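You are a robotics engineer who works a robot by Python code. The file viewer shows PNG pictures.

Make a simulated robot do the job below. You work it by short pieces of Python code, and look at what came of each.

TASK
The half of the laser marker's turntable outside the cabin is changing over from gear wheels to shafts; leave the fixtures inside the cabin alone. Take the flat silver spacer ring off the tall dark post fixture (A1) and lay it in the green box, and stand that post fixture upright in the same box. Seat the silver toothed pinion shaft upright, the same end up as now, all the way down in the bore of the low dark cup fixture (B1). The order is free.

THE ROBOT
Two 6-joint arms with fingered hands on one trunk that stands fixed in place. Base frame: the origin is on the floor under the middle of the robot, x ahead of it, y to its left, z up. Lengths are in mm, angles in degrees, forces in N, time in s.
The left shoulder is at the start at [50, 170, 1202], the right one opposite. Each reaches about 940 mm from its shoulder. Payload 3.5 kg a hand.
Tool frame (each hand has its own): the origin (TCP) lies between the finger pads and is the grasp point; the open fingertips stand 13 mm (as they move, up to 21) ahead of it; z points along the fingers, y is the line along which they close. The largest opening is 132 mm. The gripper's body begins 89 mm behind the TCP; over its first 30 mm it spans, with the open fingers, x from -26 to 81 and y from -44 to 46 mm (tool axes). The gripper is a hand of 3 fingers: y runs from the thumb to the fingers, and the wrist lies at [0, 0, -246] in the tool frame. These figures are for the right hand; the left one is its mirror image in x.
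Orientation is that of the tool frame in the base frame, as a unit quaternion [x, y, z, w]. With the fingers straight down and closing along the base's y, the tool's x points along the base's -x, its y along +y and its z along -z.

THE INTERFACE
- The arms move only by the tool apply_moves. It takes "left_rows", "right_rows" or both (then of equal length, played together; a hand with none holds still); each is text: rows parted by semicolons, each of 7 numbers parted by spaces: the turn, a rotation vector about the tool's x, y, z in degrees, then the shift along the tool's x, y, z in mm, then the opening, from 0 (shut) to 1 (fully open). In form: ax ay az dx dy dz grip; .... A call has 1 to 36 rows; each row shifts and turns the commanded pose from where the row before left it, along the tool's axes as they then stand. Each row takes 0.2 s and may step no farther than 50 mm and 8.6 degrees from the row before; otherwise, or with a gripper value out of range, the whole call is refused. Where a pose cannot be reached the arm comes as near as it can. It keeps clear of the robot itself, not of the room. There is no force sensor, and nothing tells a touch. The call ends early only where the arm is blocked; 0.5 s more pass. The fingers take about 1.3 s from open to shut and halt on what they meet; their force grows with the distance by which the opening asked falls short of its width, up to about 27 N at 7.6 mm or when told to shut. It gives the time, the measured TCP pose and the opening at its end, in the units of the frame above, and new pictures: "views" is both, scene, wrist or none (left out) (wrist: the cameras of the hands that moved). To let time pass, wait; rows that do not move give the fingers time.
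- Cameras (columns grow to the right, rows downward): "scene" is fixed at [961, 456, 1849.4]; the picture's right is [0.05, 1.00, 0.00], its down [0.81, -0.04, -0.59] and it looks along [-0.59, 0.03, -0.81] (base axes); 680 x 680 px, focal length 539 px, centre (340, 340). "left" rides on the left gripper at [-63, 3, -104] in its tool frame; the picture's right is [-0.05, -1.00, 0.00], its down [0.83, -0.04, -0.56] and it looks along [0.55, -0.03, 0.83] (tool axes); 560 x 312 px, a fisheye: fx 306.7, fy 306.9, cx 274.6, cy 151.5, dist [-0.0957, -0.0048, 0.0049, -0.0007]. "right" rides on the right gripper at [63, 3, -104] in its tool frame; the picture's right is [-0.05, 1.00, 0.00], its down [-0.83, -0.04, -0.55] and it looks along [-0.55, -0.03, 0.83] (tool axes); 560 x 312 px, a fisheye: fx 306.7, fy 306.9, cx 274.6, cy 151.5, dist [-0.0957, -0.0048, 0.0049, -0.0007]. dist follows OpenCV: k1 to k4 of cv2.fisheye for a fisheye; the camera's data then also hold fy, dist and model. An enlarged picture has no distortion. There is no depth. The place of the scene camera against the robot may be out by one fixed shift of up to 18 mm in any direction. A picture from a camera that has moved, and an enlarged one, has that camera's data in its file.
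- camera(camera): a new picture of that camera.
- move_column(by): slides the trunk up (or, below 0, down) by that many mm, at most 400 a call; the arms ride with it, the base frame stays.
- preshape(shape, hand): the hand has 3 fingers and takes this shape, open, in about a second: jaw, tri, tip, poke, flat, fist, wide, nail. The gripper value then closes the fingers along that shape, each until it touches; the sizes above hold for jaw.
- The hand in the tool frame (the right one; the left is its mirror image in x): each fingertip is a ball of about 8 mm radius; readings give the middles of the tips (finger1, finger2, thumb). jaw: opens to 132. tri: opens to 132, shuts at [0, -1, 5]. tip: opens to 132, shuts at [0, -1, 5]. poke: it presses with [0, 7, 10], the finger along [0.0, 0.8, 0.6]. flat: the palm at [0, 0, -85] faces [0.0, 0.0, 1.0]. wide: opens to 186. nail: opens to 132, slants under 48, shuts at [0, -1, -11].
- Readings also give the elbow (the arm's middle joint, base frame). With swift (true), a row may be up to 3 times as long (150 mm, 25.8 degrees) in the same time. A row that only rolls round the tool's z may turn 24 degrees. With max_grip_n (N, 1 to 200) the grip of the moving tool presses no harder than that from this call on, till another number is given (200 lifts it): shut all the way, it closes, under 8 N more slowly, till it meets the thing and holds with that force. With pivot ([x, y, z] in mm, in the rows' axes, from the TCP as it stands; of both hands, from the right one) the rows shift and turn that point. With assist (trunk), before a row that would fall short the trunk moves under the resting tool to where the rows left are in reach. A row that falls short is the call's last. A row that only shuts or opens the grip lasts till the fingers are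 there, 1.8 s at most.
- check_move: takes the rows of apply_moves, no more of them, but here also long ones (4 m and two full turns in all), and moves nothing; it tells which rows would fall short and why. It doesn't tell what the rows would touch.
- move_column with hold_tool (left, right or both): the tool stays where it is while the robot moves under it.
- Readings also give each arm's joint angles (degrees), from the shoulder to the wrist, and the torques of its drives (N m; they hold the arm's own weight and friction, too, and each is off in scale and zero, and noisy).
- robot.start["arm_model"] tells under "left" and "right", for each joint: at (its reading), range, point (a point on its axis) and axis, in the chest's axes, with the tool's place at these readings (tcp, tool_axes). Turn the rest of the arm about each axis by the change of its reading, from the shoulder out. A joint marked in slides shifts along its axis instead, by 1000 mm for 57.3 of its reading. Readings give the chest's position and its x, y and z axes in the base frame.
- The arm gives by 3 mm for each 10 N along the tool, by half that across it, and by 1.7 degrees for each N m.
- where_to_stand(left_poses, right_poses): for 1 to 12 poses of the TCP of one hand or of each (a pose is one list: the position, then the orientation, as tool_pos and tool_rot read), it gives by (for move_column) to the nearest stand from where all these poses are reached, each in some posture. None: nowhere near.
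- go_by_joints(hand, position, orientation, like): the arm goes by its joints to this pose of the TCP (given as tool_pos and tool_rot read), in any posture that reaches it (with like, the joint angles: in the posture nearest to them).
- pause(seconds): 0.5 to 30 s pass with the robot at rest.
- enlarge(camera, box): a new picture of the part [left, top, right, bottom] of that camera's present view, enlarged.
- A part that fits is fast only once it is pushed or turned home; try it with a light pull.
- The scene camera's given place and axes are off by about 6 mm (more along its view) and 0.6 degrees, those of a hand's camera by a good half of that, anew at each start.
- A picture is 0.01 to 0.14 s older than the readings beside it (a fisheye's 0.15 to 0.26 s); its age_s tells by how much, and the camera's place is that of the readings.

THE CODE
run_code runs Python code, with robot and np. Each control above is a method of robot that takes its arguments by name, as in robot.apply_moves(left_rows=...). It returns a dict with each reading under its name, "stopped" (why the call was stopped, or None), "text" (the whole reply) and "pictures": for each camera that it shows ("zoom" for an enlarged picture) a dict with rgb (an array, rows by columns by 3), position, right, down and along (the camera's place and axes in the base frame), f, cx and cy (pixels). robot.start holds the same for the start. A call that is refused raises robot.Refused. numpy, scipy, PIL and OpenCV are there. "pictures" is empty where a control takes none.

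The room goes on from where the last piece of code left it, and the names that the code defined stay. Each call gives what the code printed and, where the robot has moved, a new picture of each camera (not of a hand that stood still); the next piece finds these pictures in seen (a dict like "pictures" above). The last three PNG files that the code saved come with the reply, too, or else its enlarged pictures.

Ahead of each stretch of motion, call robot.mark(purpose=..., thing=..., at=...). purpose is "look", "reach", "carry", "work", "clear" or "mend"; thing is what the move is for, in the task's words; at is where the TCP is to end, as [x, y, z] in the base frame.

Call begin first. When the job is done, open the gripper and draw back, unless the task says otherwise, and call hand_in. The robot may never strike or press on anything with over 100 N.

Request:
begin()

```text
The code runs in /workdir/runs/start0.
time: 0.0
left_tool_pos: [221.0, 683.4, 1150.8]
left_tool_rot: [0.0, 1.0, -0.001, 0.0]
left_grip_width: 131.7
left_shape: jaw
left_fingertips: [[-12.2, 73.9, 4.9], [11.9, 74.5, 4.5], [0.2, -75.6, 3.7]]
left_joint angles: [71.6, 110.0, 0.0, 8.8, 0.0, -110.0, 18.4]
left_joint torques: [0.29, 13.11, 0.3, 7.85, -0.12, -0.06, 0.09]
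left_elbow: [188.8, 591.2, 1363.2]
right_tool_pos: [543.4, 66.4, 1152.9]
right_tool_rot: [0.0, 1.0, 0.0, 0.001]
right_grip_width: 131.8
right_shape: jaw
right_fingertips: [[11.7, 73.4, 5.1], [-12.1, 74.6, 5.1], [-0.6, -75.0, 4.2]]
right_joint angles: [-25.6, 109.9, 0.0, 9.3, -0.1, -109.9, -64.4]
right_joint torques: [0.02, 16.15, -0.98, 7.42, -0.06, -0.09, 0.03]
right_elbow: [457.5, 24.7, 1365.6]
trunk travel left (down, up): [-687.0, 23.0]
chest position: [-0.1, 1.8, 1201.2]
chest axes: [[1.0, 0.0, -0.0005], [0.0, 1.0, -0.001], [0.0005, 0.001, 1.0]]
at 0 s; pictures: scene, right, left
```

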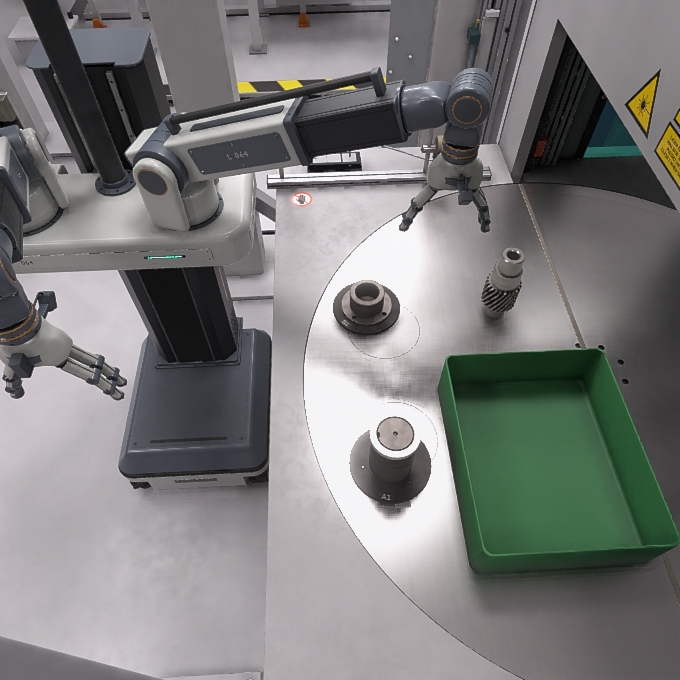

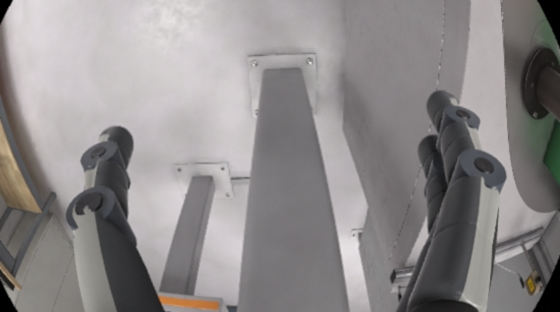

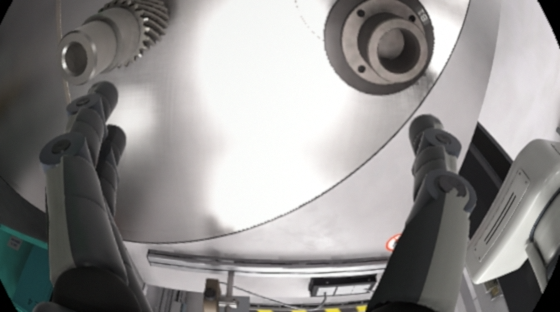

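```python
import json
from PIL import Image
print(robot.start.keys())
print(robot.start['arm_model'])
for k,v in robot.start['pictures'].items():
    print(k,{a:b for a,b in v.items() if a!='rgb'})
Z={}
for n,b in dict(post=[335,395,455,515],cup=[315,255,425,365],shaft=[450,230,555,335]).items():
    r=robot.enlarge(camera='scene',box=b)
    Z[n]=r['pictures']['zoom']
    print(n,{a:b for a,b in Z[n].items() if a!='rgb'},Z[n]['rgb'].shape)
    Image.fromarray(Z[n]['rgb']).save(n+'.png')
```

```text
dict_keys(['stopped', 'text', 'time', 'left_tool_pos', 'left_tool_rot', 'left_grip_width', 'left_shape', 'left_fingertips', 'left_joint angles', 'left_joint torques', 'left_elbow', 'right_tool_pos', 'right_tool_rot', 'right_grip_width', 'right_shape', 'right_fingertips', 'right_joint angles', 'right_joint torques', 'right_elbow', 'trunk travel left (down, up)', 'chest position', 'chest axes', 'pictures', 'arm_model'])
{'left': {'at': [71.62, 110.04, 0.0, 8.83, 0.0, -110.04, 18.39], 'range': [[-107.0, 107.0], [38.0, 138.0], [0.0, 0.0], [0.0, 16.0], [-164.0, 164.0], [-115.0, 115.0], [-172.0, 172.0]], 'point': [[49.4, 169.0, -129.1], [49.4, 168.9, 0.9], [138.2, 436.2, 104.0], [189.8, 591.4, 163.9], [189.8, 591.4, 163.9], [219.4, 680.5, 198.2], [219.4, 680.6, 133.2]], 'axis': [[-0.0005, -0.001, 1.0], [0.949, -0.3154, 0.0002], [0.0, 0.0, 0.0], [0.2961, 0.8912, 0.3436], [-0.2961, -0.8912, -0.3436], [0.949, -0.3154, 0.0002], [-0.0005, -0.001, 1.0]], 'slides': [False, False, False, True, False, False, False], 'tcp': [219.5, 680.8, -48.1], 'tool_axes': [[-1.0, 0.0, -0.0005], [0.0, 1.0, 0.001], [0.0005, 0.001, -1.0]]}, 'right': {'at': [-25.57, 109.94, 0.0, 9.25, -0.12, -109.86, -64.43], 'range': [[-107.0, 107.0], [38.0, 138.0], [0.0, 0.0], [0.0, 16.0], [-164.0, 164.0], [-115.0, 115.0],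 [-172.0, 172.0]], 'point': [[49.4, -171.0, -129.4], [49.4, -171.1, 0.6], [303.7, -49.5, 103.2], [457.5, 24.1, 165.2], [457.5, 24.1, 165.2], [542.3, 64.6, 199.4], [542.5, 64.6, 134.4]], 'axis': [[0.0005, 0.001, -1.0], [0.4317, -0.902, -0.0006], [0.0, 0.0, 0.0], [0.8478, 0.4055, 0.3418], [0.8478, 0.4055, 0.3418], [0.431, -0.9023, 0.0014], [0.0026, -0.0003, -1.0]], 'slides': [False, False, False, True, False, False, False], 'tcp': [543.0, 64.6, -47.0], 'tool_axes': [[-1.0, 0.0007, -0.0026], [0.0007, 1.0, -0.0003], [0.0026, -0.0003, -1.0]]}}
scene {'position': array([ 961. ,  456. , 1849.4]), 'right': array([0.0485, 0.9988, 0.    ]), 'down': array([ 0.8078, -0.0392, -0.5882]), 'along': array([-0.5875,  0.0285, -0.8087]), 'f': 539.0, 'cx': 340.0, 'cy': 340.0, 'age_s': 0.042}
right {'position': array([ 481.6,   70. , 1256.3]), 'right': array([ 0.0512,  0.9987, -0.0013]), 'down': array([ 0.8302, -0.0418,  0.5559]), 'along': array([ 0.5551, -0.0295, -0.8312]), 'f': 306.7, 'cx': 274.6, 'cy': 151.5, 'fy': 306.9, 'dist': array([-0.0957, -0.0048,  0.0049, -0.0007]), 'model': 'fisheye', 'age_s': 0.219}
left {'position': array([ 284. ,  686.9, 1254.1]), 'right': array([ 5.110e-02, -9.987e-01, -5.000e-04]), 'down': array([-0.8301, -0.0427,  0.556 ]), 'along': array([-0.5552, -0.0279, -0.8312]), 'f': 306.7, 'cx': 274.6, 'cy': 151.5, 'fy': 306.9, 'dist': array([-0.0957, -0.0048,  0.0049, -0.0007]), 'model': 'fisheye', 'age_s': 0.213}
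post {'position': array([ 961. ,  456. , 1849.4]), 'right': array([0.0485, 0.9988, 0.    ]), 'down': array([ 0.8078, -0.0392, -0.5882]), 'along': array([-0.5875,  0.0285, -0.8087]), 'f': 3054.3, 'cx': 28.3, 'cy': -311.7, 'age_s': 0.042} (680, 680, 3)
cup {'position': array([ 961. ,  456. , 1849.4]), 'right': array([0.0485, 0.9988, 0.    ]), 'down': array([ 0.8078, -0.0392, -0.5882]), 'along': array([-0.5875,  0.0285, -0.8087]), 'f': 3331.9, 'cx': 154.5, 'cy': 525.5, 'age_s': 0.042} (680, 680, 3)
shaft {'position': array([ 961. ,  456. , 1849.4]), 'right': array([0.0485, 0.9988, 0.    ]), 'down': array([ 0.8078, -0.0392, -0.5882]), 'along': array([-0.5875,  0.0285, -0.8087]), 'f': 3490.6, 'cx': -712.4, 'cy': 712.4, 'age_s': 0.042} (680, 680, 3)
at 0 s; pictures: post.png, cup.png, shaft.png
```

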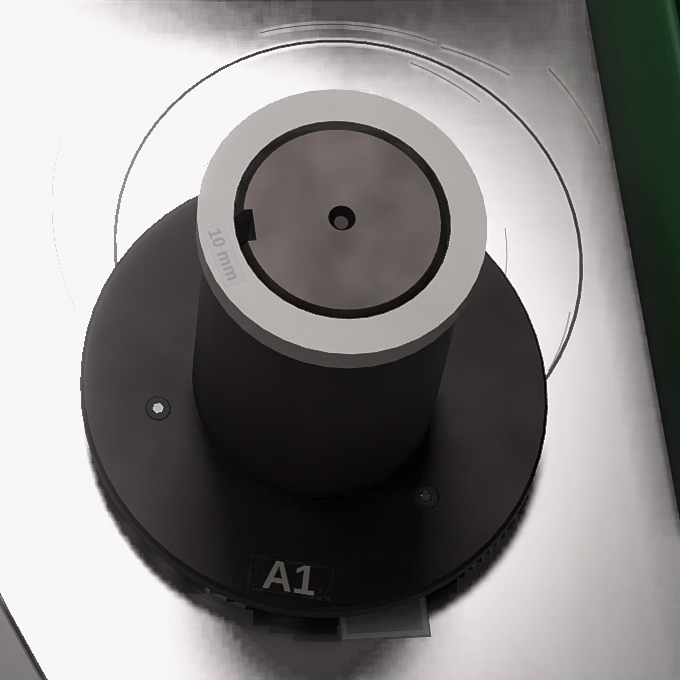

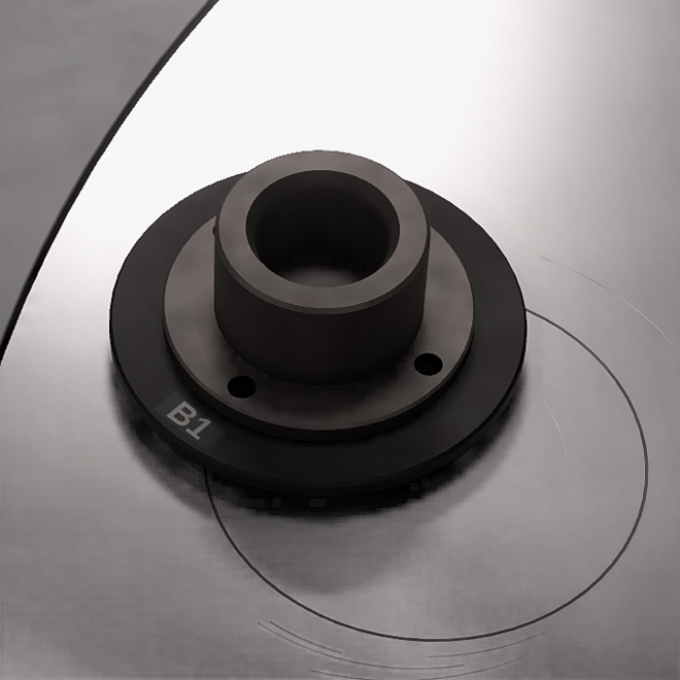

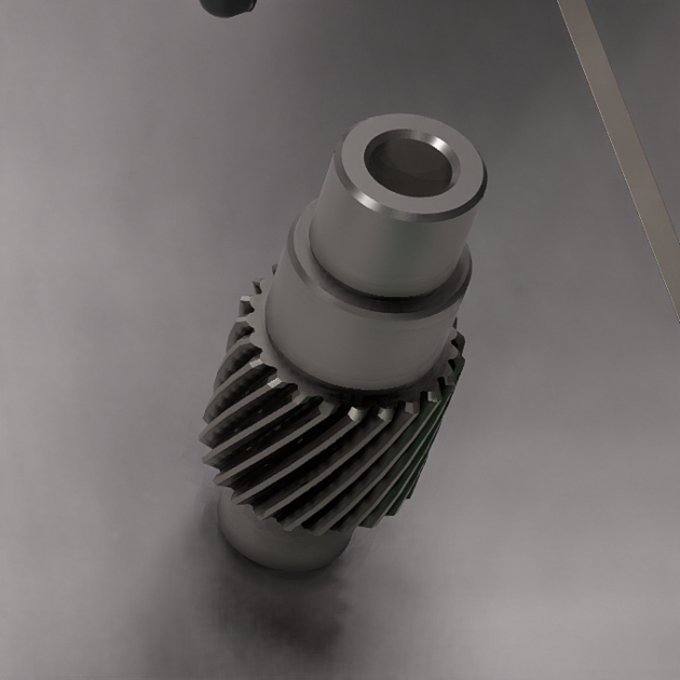

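```python
for n,c,b in [('lcup','left',[315,0,445,110]),('lshaft','left',[45,0,185,100]),('rpost','right',[480,20,560,150])]:
    r=robot.enlarge(camera=c,box=b)
    Z[n]=r['pictures']['zoom']
    print(n,{a:b for a,b in Z[n].items() if a!='rgb'},Z[n]['rgb'].shape)
    Image.fromarray(Z[n]['rgb']).save(n+'.png')
```

```text
lcup {'position': array([ 284. ,  686.9, 1254.1]), 'right': array([ 5.110e-02, -9.987e-01, -5.000e-04]), 'down': array([-0.8301, -0.0427,  0.556 ]), 'along': array([-0.5552, -0.0279, -0.8312]), 'f': 899.4, 'cx': -120.3, 'cy': 643.7, 'age_s': 0.213} (560, 560, 3)
lshaft {'position': array([ 284. ,  686.9, 1254.1]), 'right': array([ 5.110e-02, -9.987e-01, -5.000e-04]), 'down': array([-0.8301, -0.0427,  0.556 ]), 'along': array([-0.5552, -0.0279, -0.8312]), 'f': 580.3, 'cx': 738.3, 'cy': 574.4, 'age_s': 0.213} (560, 560, 3)
rpost {'position': array([ 481.6,   70. , 1256.3]), 'right': array([ 0.0512,  0.9987, -0.0013]), 'down': array([ 0.8302, -0.0418,  0.5559]), 'along': array([ 0.5551, -0.0295, -0.8312]), 'f': 261.9, 'cx': -1.8, 'cy': 561.4, 'age_s': 0.219} (560, 560, 3)
at 0 s; pictures: lcup.png, lshaft.png, rpost.png
```

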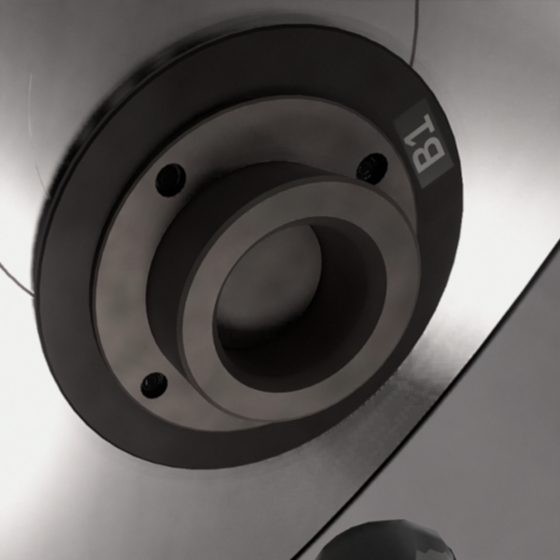

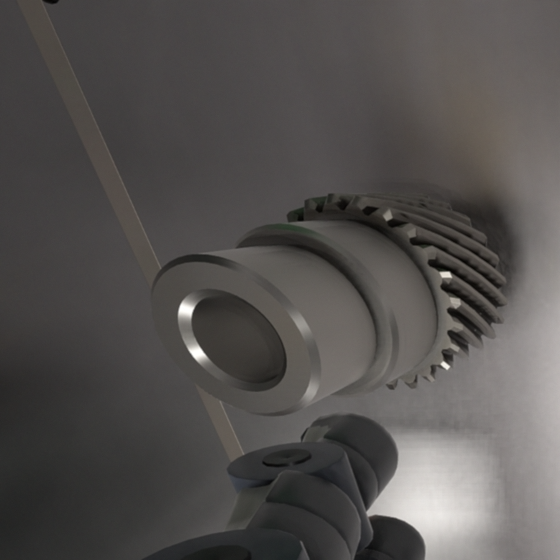

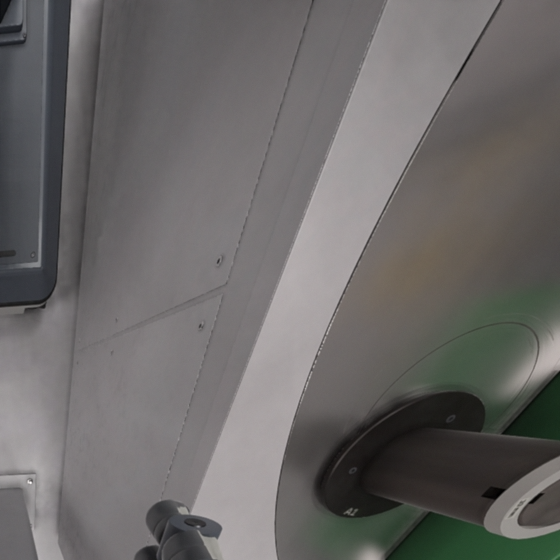

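```python
import cv2
from scipy.spatial.transform import Rotation as Rot
from scipy.optimize import least_squares
def ray(c,u,v):
    x=(u-c['cx'])/c['f']; y=(v-c['cy'])/c.get('fy',c['f'])
    if c.get('model')=='fisheye':
        p=cv2.fisheye.undistortPoints(np.array([[[x,y]]],float),np.eye(3),np.array(c['dist'],float))[0,0]
        x,y=p
    d=c['along']+x*c['right']+y*c['down']
    return np.array(c['position'],float),d/np.linalg.norm(d)
def proj(c,P):
    P=np.atleast_2d(P)-c['position']
    q=np.stack([P@c['right'],P@c['down'],P@c['along']],1)
    if c.get('model')=='fisheye':
        r=np.hypot(q[:,0],q[:,1]); th=np.arctan2(r,q[:,2]); k=c['dist']
        td=th*(1+k[0]*th**2+k[1]*th**4+k[2]*th**6+k[3]*th**8)
        x=q[:,0]/r*td; y=q[:,1]/r*td
    else:
        x=q[:,0]/q[:,2]; y=q[:,1]/q[:,2]
    return np.stack([c['cx']+c['f']*x,c['cy']+c.get('fy',c['f'])*y],1)
def tri(*rs):
    A=np.zeros((3,3));b=np.zeros(3)
    for o,d in rs:
        M=np.eye(3)-np.outer(d,d);A+=M;b+=M@o
    P=np.linalg.solve(A,b)
    return P,[round(float(np.linalg.norm((np.eye(3)-np.outer(d,d))@(P-o))),1) for o,d in rs]
def onz(c,u,v,z):
    o,d=ray(c,u,v);return o+d*(z-o[2])/d[2]
np.set_printoptions(precision=1,suppress=True)
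print('cup top',tri(ray(Z['cup'],322,228),ray(Z['lcup'],302,303)))
print('hole1',tri(ray(Z['cup'],241,387),ray(Z['lcup'],372,168)))
print('hole2',tri(ray(Z['cup'],428,364),ray(Z['lcup'],171,179)))
print('B1',tri(ray(Z['cup'],189,420),ray(Z['lcup'],425,143)))
print('shaft top',tri(ray(Z['shaft'],412,164),ray(Z['lshaft'],233,337)))
print('A1',tri(ray(Z['post'],289,578),ray(Z['rpost'],351,512)))
print('scr1',tri(ray(Z['post'],158,408),ray(Z['rpost'],352,470)))
print('scr?',tri(ray(Z['post'],158,408),ray(Z['rpost'],451,418)))
print('10mm',tri(ray(Z['post'],223,254),ray(Z['rpost'],515,506)))
```

```text
cup top (array([222.1, 555.8, 988.4]), [9.7, 9.7])
hole1 (array([254.3, 527. , 945. ]), [9.1, 9.1])
hole2 (array([250.3, 591.1, 951.9]), [7.6, 7.6])
B1 (array([261.2, 508.6, 936.3]), [9.2, 9.2])
shaft top (array([ 243.8,  817.2, 1106.3]), [8.4, 8.4])
A1 (array([641.1, 547.4, 924.6]), [9.4, 9.4])
scr1 (array([583.7, 511.6, 923.3]), [9.4, 9.4])
scr? (array([555. , 524.9, 939.5]), [26.1, 26.1])
10mm (array([ 586. ,  527. , 1038.9]), [9.0, 9.0])
at 0 s; pictures: none, as the robot has not moved
```

```python
from PIL import ImageDraw
S=robot.start
def tips(r,h):
    R=Rot.from_quat(r[h+'_tool_rot']).as_matrix()
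    return np.array(r[h+'_tool_pos'])+np.array(r[h+'_fingertips'])@R.T
for n,b,h in [('lh',[390,135,500,245],'left'),('rh',[0,300,135,435],'right')]:
    r=robot.enlarge(camera='scene',box=b)
    Z[n]=r['pictures']['zoom']
    im=Image.fromarray(Z[n]['rgb']);d=ImageDraw.Draw(im)
    T=tips(S,h);pp=proj(Z[n],T);print(T,pp)
    for p in pp: d.ellipse([p[0]-3,p[1]-3,p[0]+3,p[1]+3],outline='red')
    im.save(n+'.png')
r=robot.enlarge(camera='scene',box=[420,325,680,585]);Z['box']=r['pictures']['zoom'];Image.fromarray(Z['box']['rgb']).save('box.png')
```

```text
[[ 233.2  757.3 1145.8]
 [ 209.1  757.9 1146.2]
 [ 220.8  607.8 1147.3]] [[571.4 651.3]
 [557.5 595.2]
 [ 73.7 635.7]]
[[ 531.7  139.8 1147.8]
 [ 555.5  141.  1147.8]
 [ 544.    -8.6 1148.7]] [[585.1 463.8]
 [573.3 533.6]
 [ 65.9 519.5]]
at 0 s; pictures: lh.png, rh.png, box.png
```

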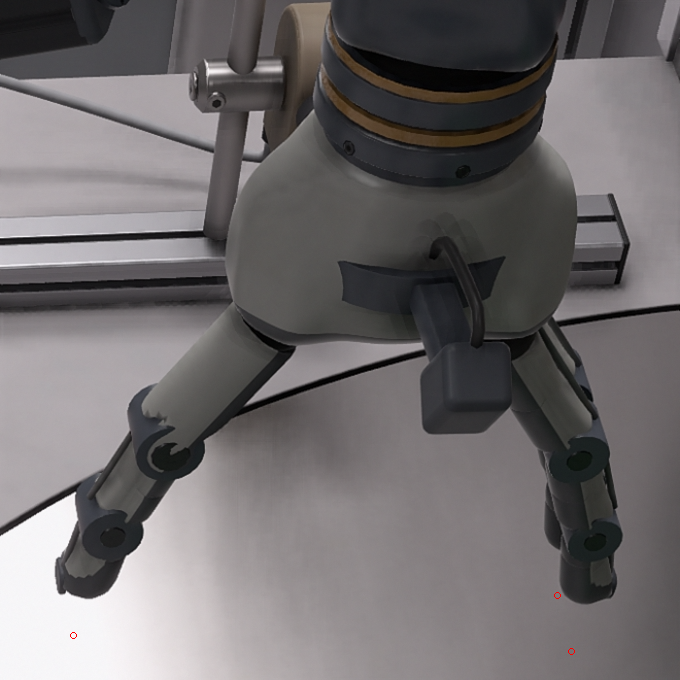

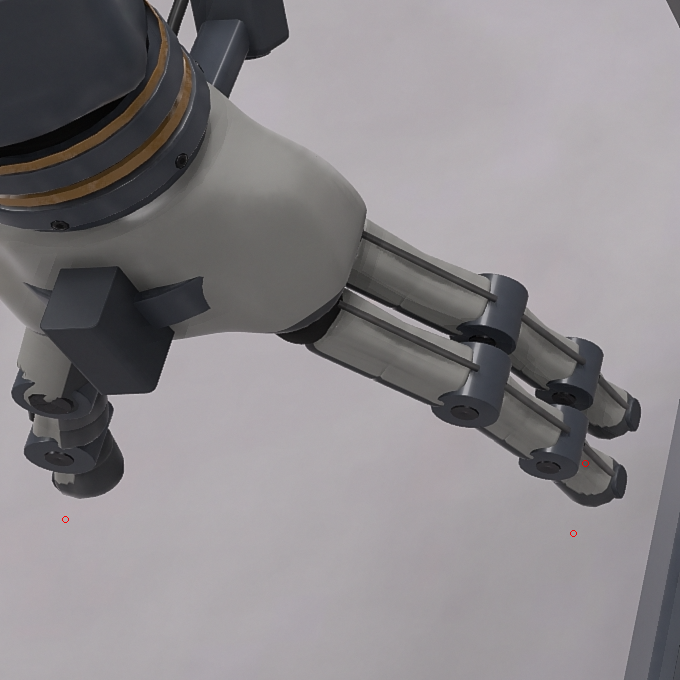

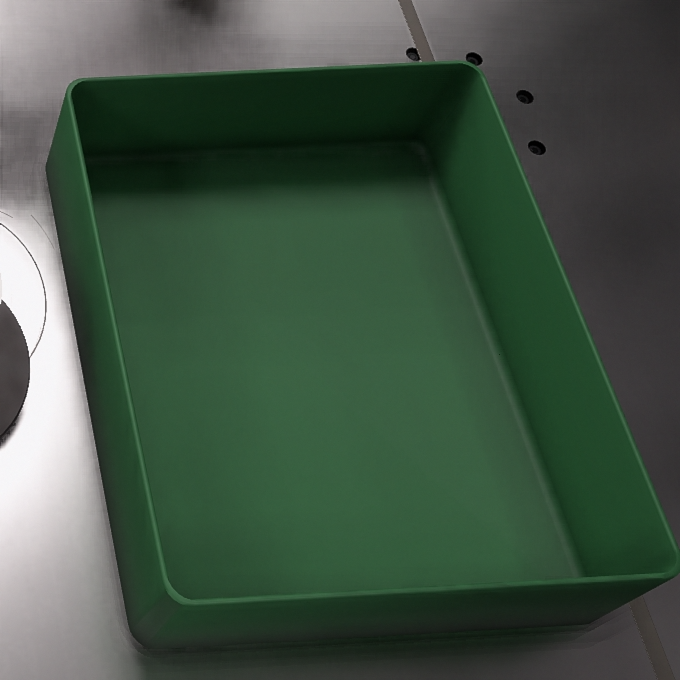

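```python
ims=[]
for n,c,b in [('lf','left',[65,70,155,160]),('lt','left',[390,100,470,180]),('rt','right',[75,110,155,190]),('rf','right',[400,80,490,170])]:
    r=robot.enlarge(camera=c,box=b)
    Z[n]=r['pictures']['zoom']
    im=Image.fromarray(Z[n]['rgb']);d=ImageDraw.Draw(im)
    T=tips(S,c);pp=proj(Z[n],T);print(n,pp)
    for P in T:
        o=Z[n]['position'];dd=(P-o);L=np.linalg.norm(dd);dd/=L
        a=np.cross(dd,[0,0,1]);a/=np.linalg.norm(a);b_=np.cross(dd,a)
        t=np.linspace(0,2*np.pi,40)
        q=proj(Z[n],P+8*(np.outer(np.cos(t),a)+np.outer(np.sin(t),b_)))
        for p in q: d.ellipse([p[0]-1,p[1]-1,p[0]+1,p[1]+1],fill='red')
    ims.append(np.array(im))
Image.fromarray(np.hstack(ims[:2])).save('a.png');Image.fromarray(np.hstack(ims[2:])).save('b.png')
```

```text
lf [[ 327.6  257. ]
 [ 382.1  451.5]
 [1696.3  427.6]]
lt [[-1447.     91.9]
 [-1378.1   337.5]
 [  280.8   307.2]]
rt [[2010.1   29. ]
 [1947.8  268. ]
 [ 314.2  236.7]]
rf [[  200.1   205.1]
 [  150.9   393.7]
 [-1137.9   368.9]]
at 0 s; pictures: a.png, b.png
```

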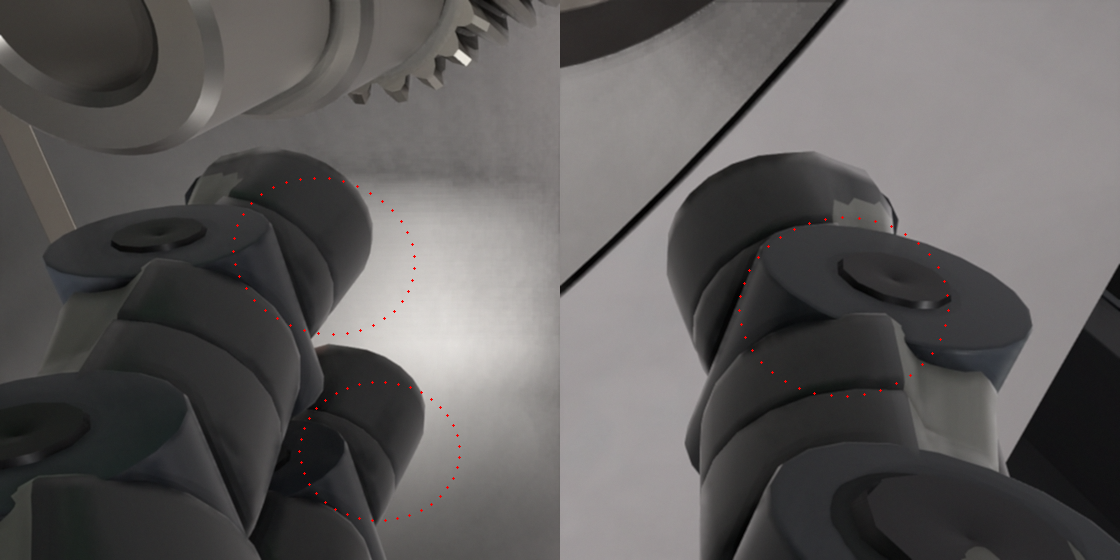

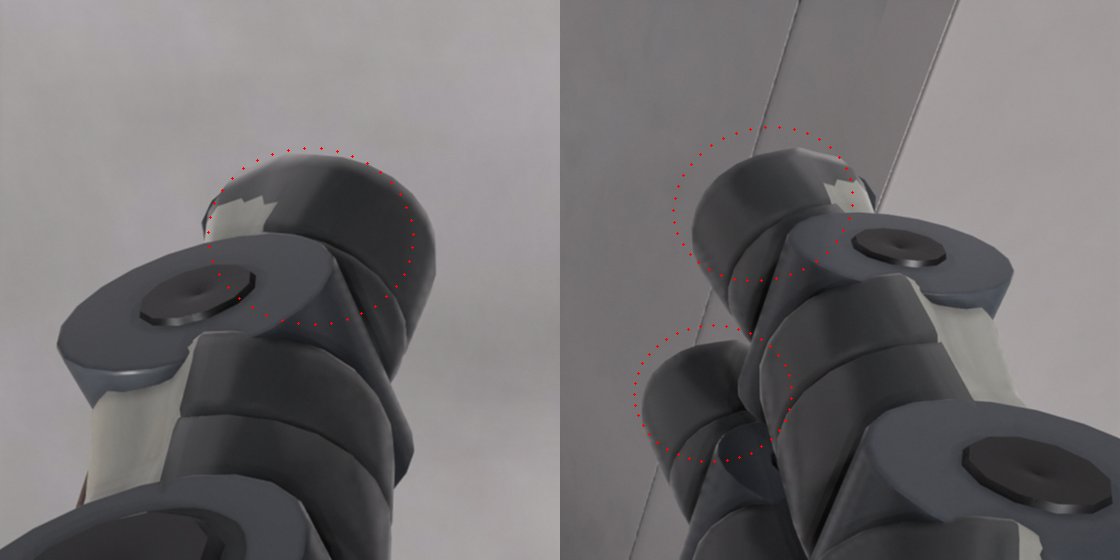

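```python
def toolR(r,h): return Rot.from_quat(r[h+'_tool_rot']).as_matrix()
for n in ['post','cup','shaft','lh','rh','box']: Z[n]['cam']='scene';Z[n]['Rt']=np.eye(3)
for n in ['lcup','lshaft','lf','lt']: Z[n]['cam']='left';Z[n]['Rt']=toolR(S,'left')
for n in ['rpost','rt','rf']: Z[n]['cam']='right';Z[n]['Rt']=toolR(S,'right')
Z['scene']=dict(S['pictures']['scene'],cam='scene',Rt=np.eye(3))
Z['left0']=dict(S['pictures']['left'],cam='left',Rt=toolR(S,'left'))
def corr(c,p):
    k=c['cam'];t=np.array([p[k+a] for a in ('_tx','_ty','_tz')]);w=np.array([p[k+a] for a in ('_rx','_ry','_rz')])
    Rw=Rot.from_rotvec(np.radians(c['Rt']@w)).as_matrix()
    o=dict(c);o['position']=c['position']+c['Rt']@t
    for a in ('right','down','along'):o[a]=Rw@c[a]
    return o
P={};PRI={}
for k,st,sr in (('scene',12,.4),('left',2.5,.25),('right',2.5,.25)):
    for a in ('_tx','_ty','_tz'):P[k+a]=0.;PRI[k+a]=(0,st)
    for a in ('_rx','_ry','_rz'):P[k+a]=0.;PRI[k+a]=(0,sr)
PT=[] # (pic,uv,point or name,sigma mm)
TL=tips(S,'left');TR=tips(S,'right')
PT+=[('lh',(586,577),TL[0],1.5),('lh',(87,571),TL[2],1.5),('rh',(607,409),TR[0],1.5),('rh',(592,476),TR[1],1.5),('rh',(90,465),TR[2],1.5)]
PT+=[('lf',(283,229),TL[0],1),('lf',(345,416),TL[1],1),('lt',(215,243),TL[2],1),('rt',(328,243),TR[2],1),('rf',(216,228),TR[0],1),('rf',(158,410),TR[1],1)]
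def addpt(name,obs,s=.7):
    X,_=tri(*[ray(corr(Z[n],P),*uv) for n,uv in obs])
    for a,v in zip('xyz',X):P[name+'_'+a]=v
    for n,uv in obs:PT.append((n,uv,name,s))
addpt('h1',[('cup',(241,387)),('lcup',(372,168))])
addpt('h2',[('cup',(428,364)),('lcup',(171,179))])
addpt('B1',[('cup',(189,420)),('lcup',(425,143))],1)
addpt('A1',[('post',(289,578)),('rpost',(351,512))],1.5)
addpt('s1',[('post',(158,408)),('rpost',(352,470))],1)
addpt('mm',[('post',(223,254)),('rpost',(515,506))],1.5)
CI=[] # (pic, pts, obj, circle name)
def addc(obj,name,z,r,obs):
    P.setdefault(name+'_z',z);P.setdefault(name+'_r',r)
    for n,pts in obs: CI.append((n,np.array(pts,float),obj,name))
P.update(cup_x=222,cup_y=556,sh_x=244,sh_y=817,post_x=590,post_y=550)
addc('cup','bore',985,22,[('cup',[(246,228),(322,170),(399,228),(322,287)]),('lcup',[(214,332),(325,217),(386,274),(278,393)])])
addc('cup','cbase',935,65,[('cup',[(110,312),(526,312),(318,483),(200,189),(440,192)]),('lcup',[(311,26),(464,180),(205,468),(38,310)])])
addc('cup','cfl',948,48,[('cup',[(165,302),(473,302),(318,429)]),('lcup',[(285,97),(95,305),(215,430)])])
addc('sh','shin',1105,12,[('shaft',[(364,163),(461,165),(412,129),(412,198)]),('lshaft',[(178,318),(210,289),(287,358),(256,391)])])
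def resid(p,verbose=False):
    out=[];C={}
    def cam(n):
        if n not in C:C[n]=corr(Z[n],p)
        return C[n]
    for k,(m,s) in PRI.items():out.append([(p[k]-m)/s])
    for n,uv,X,s in PT:
        nm=X if isinstance(X,str) else 'tip'
        if isinstance(X,str):X=np.array([p[X+'_'+a] for a in 'xyz'])
        c=cam(n);o,d=ray(c,*uv);e=(np.eye(3)-np.outer(d,d))@(X-o)
        out.append(e/s)
        if verbose:print(n,nm,e)
    for n,pts,obj,name in CI:
        c=cam(n);e=[]
        for uv in pts:
            X=onz(c,*uv,p[name+'_z']);e.append(np.hypot(X[0]-p[obj+'_x'],X[1]-p[obj+'_y'])-p[name+'_r'])
        e=np.array(e);out.append(e/.5*min(1,np.sqrt(6/len(e))))
        if verbose:print(n,name,e if len(e)<8 else (e.mean().round(2),e.std().round(2)))
    return np.concatenate(out)
def solve(verbose=True):
    ks=list(P);s=least_squares(lambda x:resid(dict(zip(ks,x))),[P[k] for k in ks],loss='soft_l1')
    P.update(zip(ks,s.x));sd=np.sqrt(np.diag(np.linalg.pinv(s.jac.T@s.jac)))
    if verbose:resid(P,True)
    print('; '.join(f'{k}={P[k]:.2f}±{e:.1f}' for k,e in zip(ks,sd)))
solve()
```

```text
lh tip [ 0.8 -0.2 -0.9]
lh tip [-0.4 -0.2  0.4]
rh tip [-0.  -0.8  0.4]
rh tip [ 0.2  0.2 -0.2]
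rh tip [ 0.1  0.1 -0.1]
lf tip [ 0.8 -0.1 -0.4]
lf tip [-0.1  0.2  0.2]
lt tip [-1.  -0.1  0.6]
rt tip [ 0.6 -0.1  0.4]
rf tip [-0.7 -0.2 -0.5]
rf tip [-0.4  0.4  0. ]
cup h1 [ 0.2  0.2 -0.1]
lcup h1 [-0.2 -0.2  0.1]
cup h2 [ 0.1  0.2 -0.1]
lcup h2 [-0.1 -0.2  0.1]
cup B1 [ 0.1  0.1 -0.1]
lcup B1 [-0.1 -0.1  0.1]
post A1 [-0.  0.  0.]
rpost A1 [ 0. -0. -0.]
post s1 [-0.1  0.1  0.1]
rpost s1 [ 0.1 -0.1 -0.1]
post mm [-0.2  0.1  0.1]
rpost mm [ 0.2 -0.1 -0.1]
cup bore [-0.  -0.  -0.1  0.2]
lcup bore [-0.4 -0.   0.   0.3]
cup cbase [ 0.4  0.1 -0.2 -0.5  0.5]
lcup cbase [-0.2  0.  -0.5  0.3]
cup cfl [-0.3 -0.2  0.1]
lcup cfl [ 0.1 -0.1  0.4]
shaft shin [0.1 0.  0.2 0.2]
lshaft shin [-0.  -0.2 -0.  -0.2]
scene_tx=11.14±3.5; scene_ty=2.19±5.1; scene_tz=-6.00±3.7; scene_rx=-0.55±0.2; scene_ry=-0.37±0.3; scene_rz=-0.00±0.2; left_tx=2.52±1.0; left_ty=-4.80±1.2; left_tz=-3.20±1.1; left_rx=0.30±0.3; left_ry=0.10±0.2; left_rz=0.12±0.3; right_tx=1.20±0.9; right_ty=-0.65±1.0; right_tz=1.01±1.0; right_rx=0.22±0.3; right_ry=-0.02±0.2; right_rz=0.01±0.2; h1_x=254.02±1.7; h1_y=515.09±1.1; h1_z=921.64±2.5; h2_x=247.65±1.6; h2_y=581.39±1.1; h2_z=922.04±2.4; B1_x=261.68±1.8; B1_y=496.30±1.2; B1_z=914.11±2.8; A1_x=649.43±1.7; A1_y=545.93±2.1; A1_z=914.92±3.7; s1_x=591.48±1.5; s1_y=509.67±1.6; s1_z=913.60±3.2; mm_x=593.43±1.7; mm_y=525.44±2.0; mm_z=1030.48±3.0; cup_x=217.42±1.6; cup_y=545.11±0.9; sh_x=235.23±1.3; sh_y=829.29±1.5; post_x=614.15±0.0; post_y=528.93±0.0; bore_z=962.92±2.0; bore_r=26.61±0.2; cbase_z=914.22±2.2; cbase_r=74.52±0.3; cfl_z=920.28±2.1; cfl_r=55.33±0.3; shin_z=1074.81±1.9; shin_r=14.58±0.2
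at 0 s; pictures: none, as the robot has not moved
```

```python
def C(n):return corr(Z[n],P)
def fitc(n,pts,z):
    X=np.array([onz(C(n),*uv,z)[:2] for uv in pts])
    s=least_squares(lambda q:np.hypot(*(X-q[:2]).T)-q[2],[*X.mean(0),30]);return s.x
print('post base',fitc('post',[(81,380),(547,400),(315,608),(197,196),(487,253),(130,535),(500,535)],914))
for z in (1025,1030,1035):
    print(z,'ring out',fitc('post',[(197,220),(487,222),(340,89),(342,354)],z),'ring in',fitc('post',[(234,220),(451,222),(341,121),(342,319)],z),'ctr',onz(C('post'),342,217,z))
print('col bottom',fitc('post',[(193,380),(320,497),(230,465),(405,462),(436,405)],914))
for z in (990,1000,1010):
    print(z,[onz(C('box'),*uv,z) for uv in [(66,80),(478,61),(686,574),(170,606)]])
for z in (900,905):
    print(z,[onz(C('box'),*uv,z) for uv in [(45,165),(135,652),(430,142),(583,575),(90,158)]])
print('shaft foot',[fitc('shaft',[(218,510),(232,549),(285,571),(330,560),(349,535)],z) for z in (895,900,905)])
def overlay(n,circs,fn,pts=()):
    im=Image.fromarray(Z[n]['rgb']);d=ImageDraw.Draw(im);t=np.linspace(0,2*np.pi,90)
    for x,y,z,r in circs:
        for p in proj(C(n),np.stack([x+r*np.cos(t),y+r*np.sin(t),z+0*t],1)):d.point([p[0],p[1]],fill='red');d.point([p[0]+1,p[1]],fill='red')
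    for X in pts:
        p=proj(C(n),X)[0];d.ellipse([p[0]-3,p[1]-3,p[0]+3,p[1]+3],outline='cyan')
    im.save(fn)
sx,sy=P['sh_x'],P['sh_y']
cs=[(sx,sy,1074.8,21),(sx,sy,1073,23),(sx,sy,1035,23),(sx,sy,1030,29),(sx,sy,995,29),(sx,sy,995,38),(sx,sy,935,38),(sx,sy,903,23)]
overlay('shaft',cs,'a.png');overlay('lshaft',cs,'b.png')
```

```text
post base [586.  559.4  75.1]
1025 ring out [581.6 561.5  42.4] ring in [581.6 561.6  31.7] ctr [ 581.3  561.6 1025. ]
1030 ring out [583.9 560.8  42.2] ring in [584.  561.   31.6] ctr [ 583.7  560.9 1030. ]
1035 ring out [586.3 560.2  41.9] ring in [586.4 560.4  31.4] ctr [ 586.1  560.3 1035. ]
col bottom [585.  560.3  39.2]
990 [array([408.3, 678.3, 990. ]), array([408.2, 981.7, 990. ]), array([772.3, 981.8, 990. ]), array([774.7, 678.8, 990. ])]
1000 [array([ 415. ,  675.7, 1000. ]), array([ 414.8,  975.6, 1000. ]), array([ 774.6,  975.7, 1000. ]), array([ 777. ,  676.2, 1000. ])]
1010 [array([ 421.6,  673.1, 1010. ]), array([ 421.4,  969.4, 1010. ]), array([ 777. ,  969.5, 1010. ]), array([ 779.3,  673.6, 1010. ])]
900 [array([426.6, 672.5, 900. ]), array([780. , 674.6, 900. ]), array([422.2, 974.4, 900. ]), array([748.4, 970.9, 900. ]), array([422.2, 708.2, 900. ])]
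905 [array([429.4, 671.4, 905. ]), array([781. , 673.5, 905. ]), array([425.1, 971.7, 905. ]), array([749.6, 968.2, 905. ]), array([425.1, 706.9, 905. ])]
shaft foot [array([230. , 830.9,  22.5]), array([233.9, 828.9,  22.3]), array([237.9, 826.9,  22.2])]
at 0 s; pictures: a.png, b.png
```

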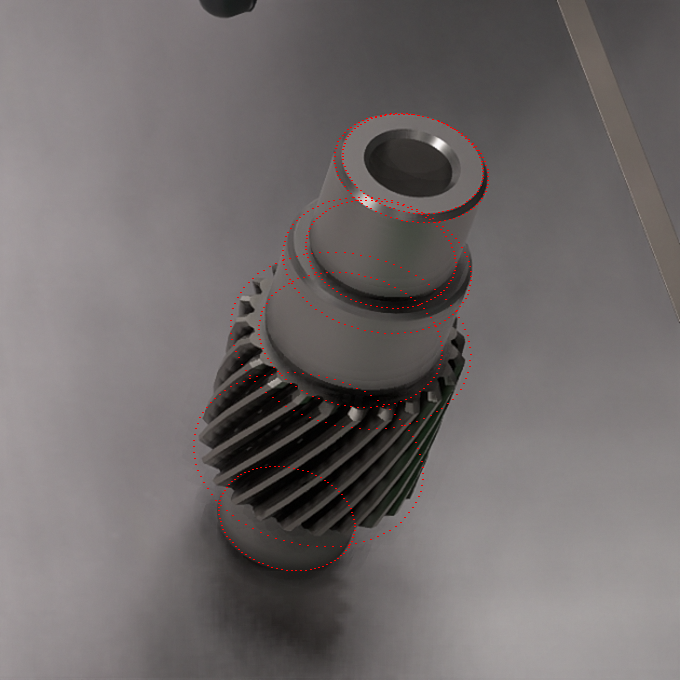

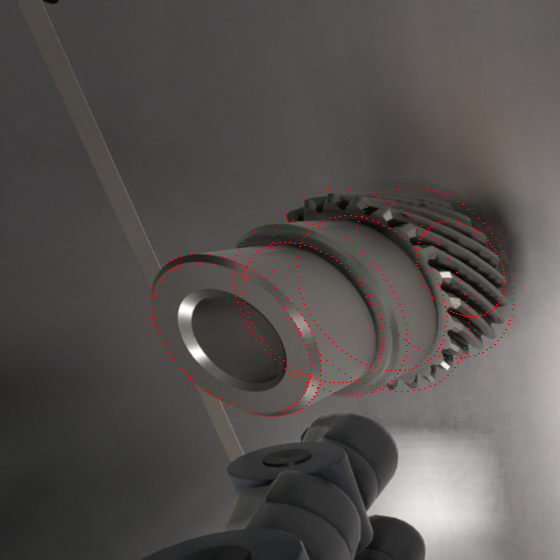

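```python
def gam(a,g=.45):return (255*(a/255.)**g).astype(np.uint8)
r=robot.enlarge(camera='left',box=[362,12,428,78]);Z['lcup2']=dict(r['pictures']['zoom'],cam='left',Rt=toolR(S,'left'))
r=robot.enlarge(camera='scene',box=[340,270,395,325]);Z['cup2']=dict(r['pictures']['zoom'],cam='scene',Rt=np.eye(3))
Image.fromarray(gam(Z['lcup2']['rgb'])).save('a.png');Image.fromarray(gam(Z['cup2']['rgb'])).save('b.png')
r=robot.enlarge(camera='scene',box=[440,0,680,240]);Z['cab']=dict(r['pictures']['zoom'],cam='scene',Rt=np.eye(3))
Image.fromarray(gam(Z['cab']['rgb'],.7)).save('c.png')
print([onz(C('scene'),*uv,900) for uv in [(520,183),(583,345),(513,176),(667,560)]])
def ori(yaw,tilt):
    return Rot.from_euler('z',yaw,degrees=True)*Rot.from_euler('y',-tilt,degrees=True)*Rot.from_quat([0,1,0,0])
print(ori(45,40).as_matrix().round(2).tolist())
for p,y,t in [([235,829,1053],0,0),([232,815,1130],0,0),([217,545,1135],0,0),([217,545,1070],0,0),([585,560,1032],36,14),([510,760,916],52,14),([585,560,1000],36,40),([645,765,1000],45,40),([645,765,1125],45,40)]:
    print(p,robot.where_to_stand(left_poses=[p+list(ori(y,t).as_quat())])['text'])
```

```text
[array([-199.4,  994.5,  900. ]), array([338., 998., 900.]), array([-230. ,  982.7,  900. ]), array([ 774.3, 1001.5,  900. ])]
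[[-0.54, -0.71, 0.45], [-0.54, 0.71, 0.45], [-0.64, -0.0, -0.77]]
[235, 829, 1053] by: None
[232, 815, 1130] by: None
[217, 545, 1135] by: 0.0
[217, 545, 1070] by: 0.0
[585, 560, 1032] by: 0.0
[510, 760, 916] by: None
[585, 560, 1000] by: 0.0
[645, 765, 1000] by: None
[645, 765, 1125] by: None
at 0 s; pictures: scene, a.png, b.png, c.png
```

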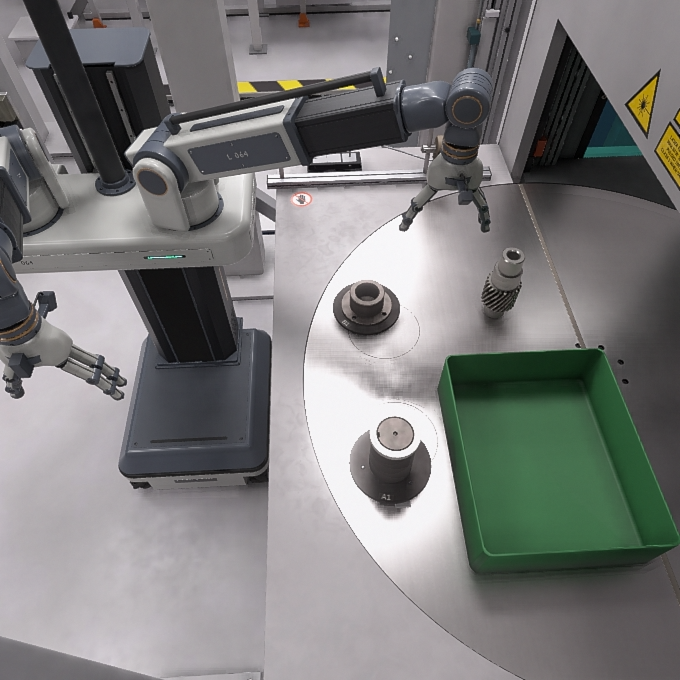

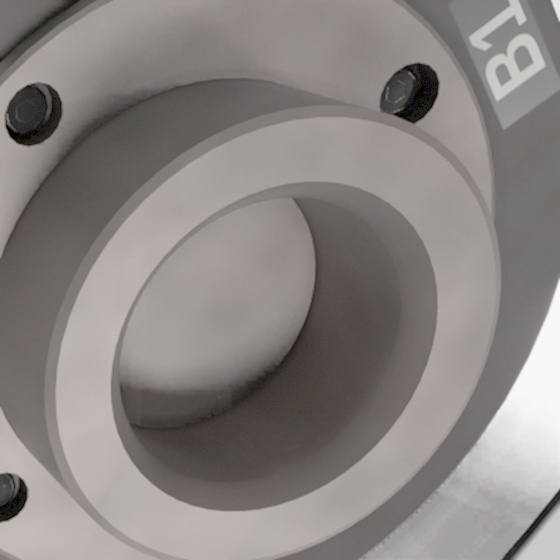

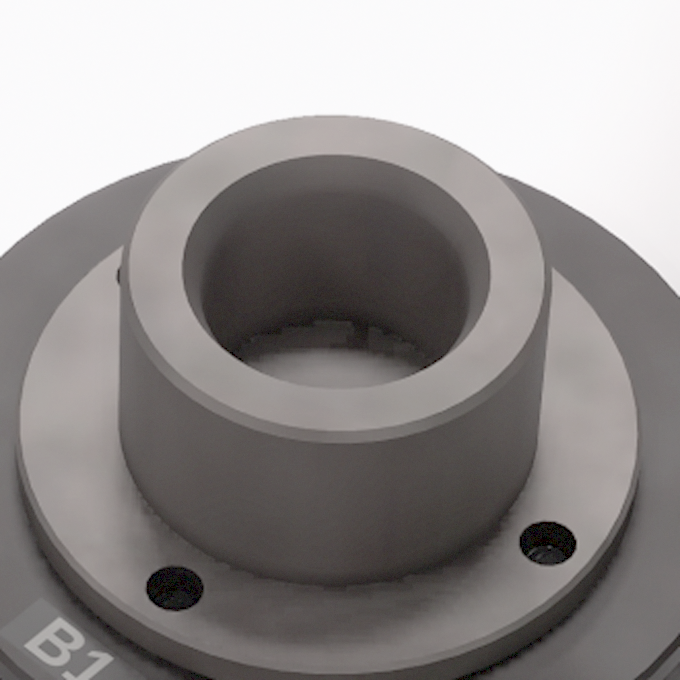

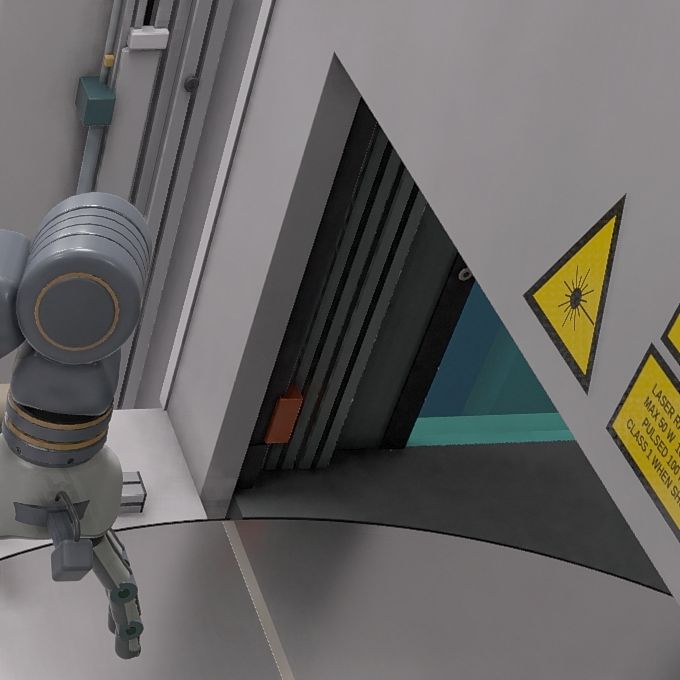

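```python
print('wall',onz(C('cab'),203,517,897),onz(C('cab'),166,409,897))
o,d=ray(C('cab'),335,52);Y=onz(C('cab'),203,517,897)[1];print(o+d*(Y-o[1])/d[1])
cur={'p':np.array(S['left_tool_pos']),'R':Rot.from_quat([0,1,0,0])}
def row(p0,R0,p1,R1,g):
    w=(R0.inv()*R1).as_rotvec(degrees=True);d=R0.inv().apply(np.array(p1,float)-p0)
    return ' '.join(f'{v:.3f}' for v in [*w,*d,g])
for p,y,t in [([235,829,1053],0,0),([232,815,1130],0,0),([510,760,916],52,14),([645,765,1000],45,40)]:
    print(p,robot.check_move(left_rows=row(cur['p'],cur['R'],p,ori(y,t),1))['text'])
for rad in (600,620,640,660,670,680,690,700):
    p=[50+rad*.6,170+rad*.8,1000]
    print(rad,robot.where_to_stand(left_poses=[p+list(ori(53,0).as_quat())])['text'])
```

```text
wall [-206.7  974.2  897. ] [-379.3  976.6  897. ]
[-223.2  974.2 1308.1]
[235, 829, 1053] every row is in reach
left fingertips at the last pose, as now bent (base frame): [[246.0, 901.0, 1049.0], [222.0, 901.0, 1049.0], [234.0, 752.0, 1050.0]]
[232, 815, 1130] every row is in reach
left fingertips at the last pose, as now bent (base frame): [[243.0, 887.0, 1126.0], [219.0, 887.0, 1126.0], [231.0, 738.0, 1127.0]]
[510, 760, 916] every row is in reach
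left fingertips at the last pose, as now bent (base frame): [[459.0, 814.0, 915.0], [444.0, 796.0, 909.0], [569.0, 713.0, 913.0]]
[645, 765, 1000] every row is in reach
left fingertips at the last pose, as now bent (base frame): [[601.0, 825.0, 1005.0], [588.0, 812.0, 990.0], [699.0, 712.0, 998.0]]
600 by: 0.0
620 by: 0.0
640 by: 0.0
660 by: None
670 by: None
680 by: None
690 by: None
700 by: None
at 0 s; pictures: scene
```

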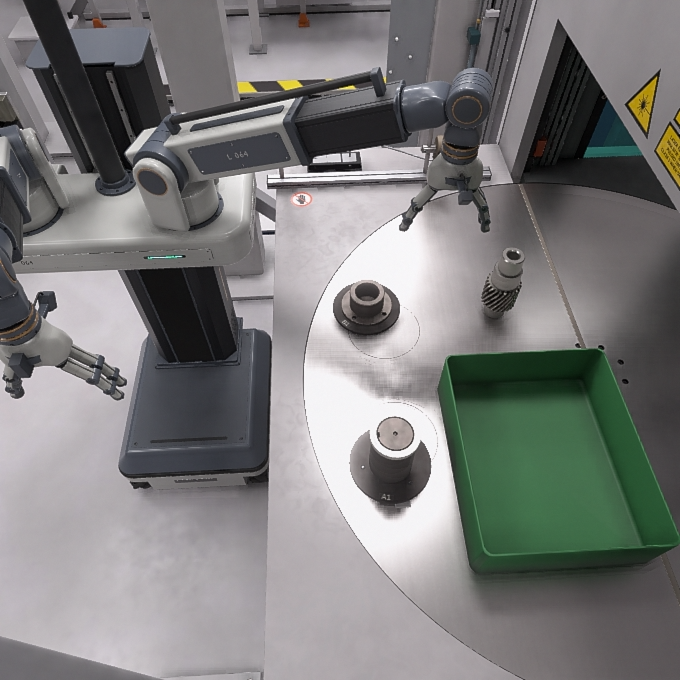

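```python
print('floor',[fitc('lcup2',[(316,270),(294,198),(250,398),(160,429),(305,325)],z) for z in (915,920,925,930)])
state=np.array([*S['left_tool_pos'],0,0,1.])  # commanded x y z yaw tilt grip
def plan(wps,v=35,w=7,rnd=40,v0=12,v1=10,s0=None):
    W=[np.array(state if s0 is None else s0,float)]+[np.array(a,float) for a in wps]
    def L(a,b): return max(np.linalg.norm(b[:3]-a[:3]),np.hypot(*(b[3:5]-a[3:5]))*v/w,1e-6)
    pts=[W[0]]
    for i in range(1,len(W)-1):
        a,b,c=W[i-1:i+2];la,lc=L(a,b),L(b,c)
        p0=b+(a-b)*min(.5,rnd/la);p1=b+(c-b)*min(.5,rnd/lc)
        for t in np.linspace(0,1,15):pts.append((1-t)**2*p0+2*t*(1-t)*b+t*t*p1)
    pts.append(W[-1]);pts=np.array(pts)
    s=np.r_[0,np.cumsum([L(a,b) for a,b in zip(pts[:-1],pts[1:])])];T=s[-1]
    ss=np.linspace(0,T,400);acc=9
    vv=np.minimum(v,np.minimum(np.sqrt(min(v0,v)**2*.4+2*acc*ss),np.sqrt(min(v1,v)**2*.4+2*acc*.6*(T-ss))))
    tt=np.r_[0,np.cumsum(np.diff(ss)/(.5*(vv[1:]+vv[:-1])))];n=max(1,int(np.ceil(tt[-1])))
    sk=np.interp(np.linspace(0,tt[-1],n+1),tt,ss)
    return np.stack([np.interp(sk,s,pts[:,j]) for j in range(6)],1)
def rows(Q):return '; '.join(row(a[:3],ori(*a[3:5]),b[:3],ori(*b[3:5]),float(np.clip(b[5],0,1))) for a,b in zip(Q[:-1],Q[1:]))
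def rep(r):
    R=Rot.from_quat(r['left_tool_rot']);e=(R*ori(*state[3:5]).inv()).as_rotvec(degrees=True)
    print('stopped',r['stopped'],'t',r['time'],'pos',r['left_tool_pos'],'err',np.array(r['left_tool_pos'])-state[:3],'roterr',e.round(2).tolist(),'w',r['left_grip_width'])
    print(' tips',r['left_fingertips'],'\n q',r['left_joint angles'],'tq',r['left_joint torques'],'chest',r['chest position'])
def run(Q,**kw):
    global state,last
    ck=robot.check_move(left_rows=rows(Q))['text']
    if 'every row is in reach' not in ck: print('NOT RUN',ck);return None
    last=robot.apply_moves(left_rows=rows(Q),**kw);state=Q[-1].copy();rep(last)
    if last['stopped']:print(last['text'])
    return last
def snap(n,cam,box=None,save=True,g=None):
    r=robot.enlarge(camera=cam,box=[int(b) for b in box]) if box is not None else robot.camera(camera=cam)
    pic=r['pictures']['zoom' if box is not None else cam]
    Z[n]=dict(pic,cam=cam,Rt=np.eye(3) if cam=='scene' else toolR(last,cam))
    if save:Image.fromarray(gam(pic['rgb'],g) if g else pic['rgb']).save(n+'.png')
Q=plan([[232,805,1118,0,0,.9],[235,828,1096,0,0,.78]],rnd=20)
print(Q)
robot.mark(purpose='reach',thing='pinion shaft',at=[235,829,1053])
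run(Q)
```

```text
floor [array([215.8, 542.1,  24.2]), array([216.7, 544.1,  23.8]), array([217.7, 546.2,  23.5]), array([218.6, 548.2,  23.1])]
[[ 221.   683.4 1150.8    0.     0.     1. ]
 [ 222.   694.8 1147.7    0.     0.     1. ]
 [ 223.8  714.5 1142.4    0.     0.     1. ]
 [ 226.3  742.5 1134.9    0.     0.     1. ]
 [ 228.9  771.  1127.2    0.     0.     0.9]
 [ 231.1  794.4 1120.4    0.     0.     0.9]
 [ 232.9  811.3 1111.4    0.     0.     0.9]
 [ 234.2  821.7 1102.1    0.     0.     0.8]
 [ 235.   828.  1096.     0.     0.     0.8]]
stopped None t 2.9 pos [237.5, 826.4, 1096.1] err [ 2.5 -1.6  0.1] roterr [-0.11, 0.11, 0.0] w 101.1
 tips [[-11.8, 58.4, 4.2], [12.2, 58.6, 5.0], [0.4, -60.6, 4.7]] 
 q [74.2, 101.8, 0.0, 15.8, 0.0, -101.9, 15.8] tq [1.03, 16.64, 0.51, 4.89, -0.04, -0.11, -0.01] chest [0.0, 2.1, 1201.2]
at 3 s; pictures: scene, left
```

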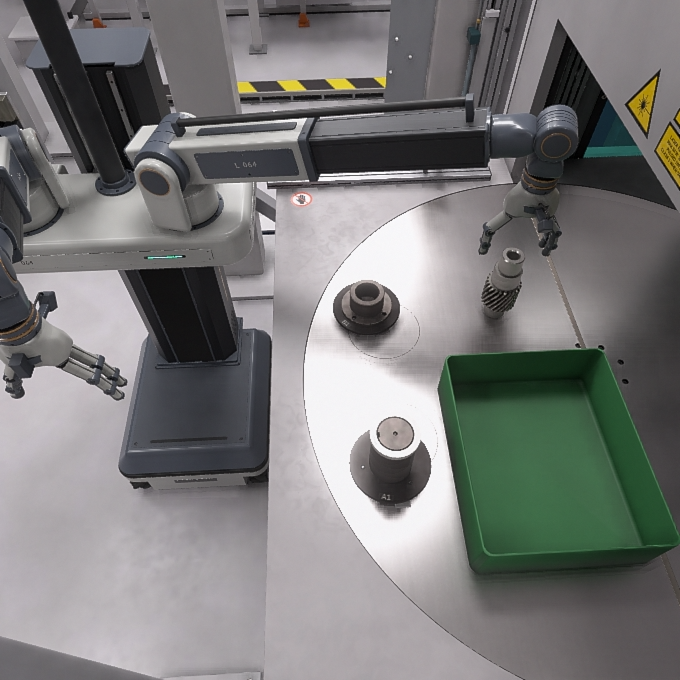

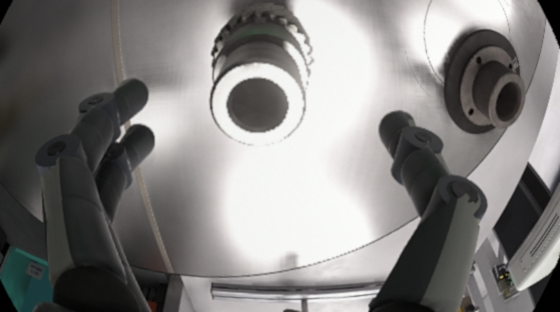

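```python
r1=last
snap('l1sh','left',[180,0,340,160]);snap('l1cup','left',[430,22,545,137],g=.6);snap('s1h','scene',[460,180,580,300])
print(Z['l1sh']['position'],last['left_tool_pos'])
overlay('l1sh',[(sx,sy,1074.8,14.6),(sx,sy,1073,22.7),(sx,sy,1031,28)],'l1sh.png')
overlay('s1h',[],'s1h.png',tips(last,'left'))
cx,cy=P['cup_x'],P['cup_y']
overlay('l1cup',[(cx,cy,P[k+'_z'],P[k+'_r']) for k in ('bore','cbase','cfl')],'l1cup.png',[[P[h+'_'+a] for a in 'xyz'] for h in ('h1','h2','B1')])
```

```text
[ 299.4  829.6 1199.1] [237.5, 826.4, 1096.1]
at 3 s; pictures: l1sh.png, s1h.png, l1cup.png
```

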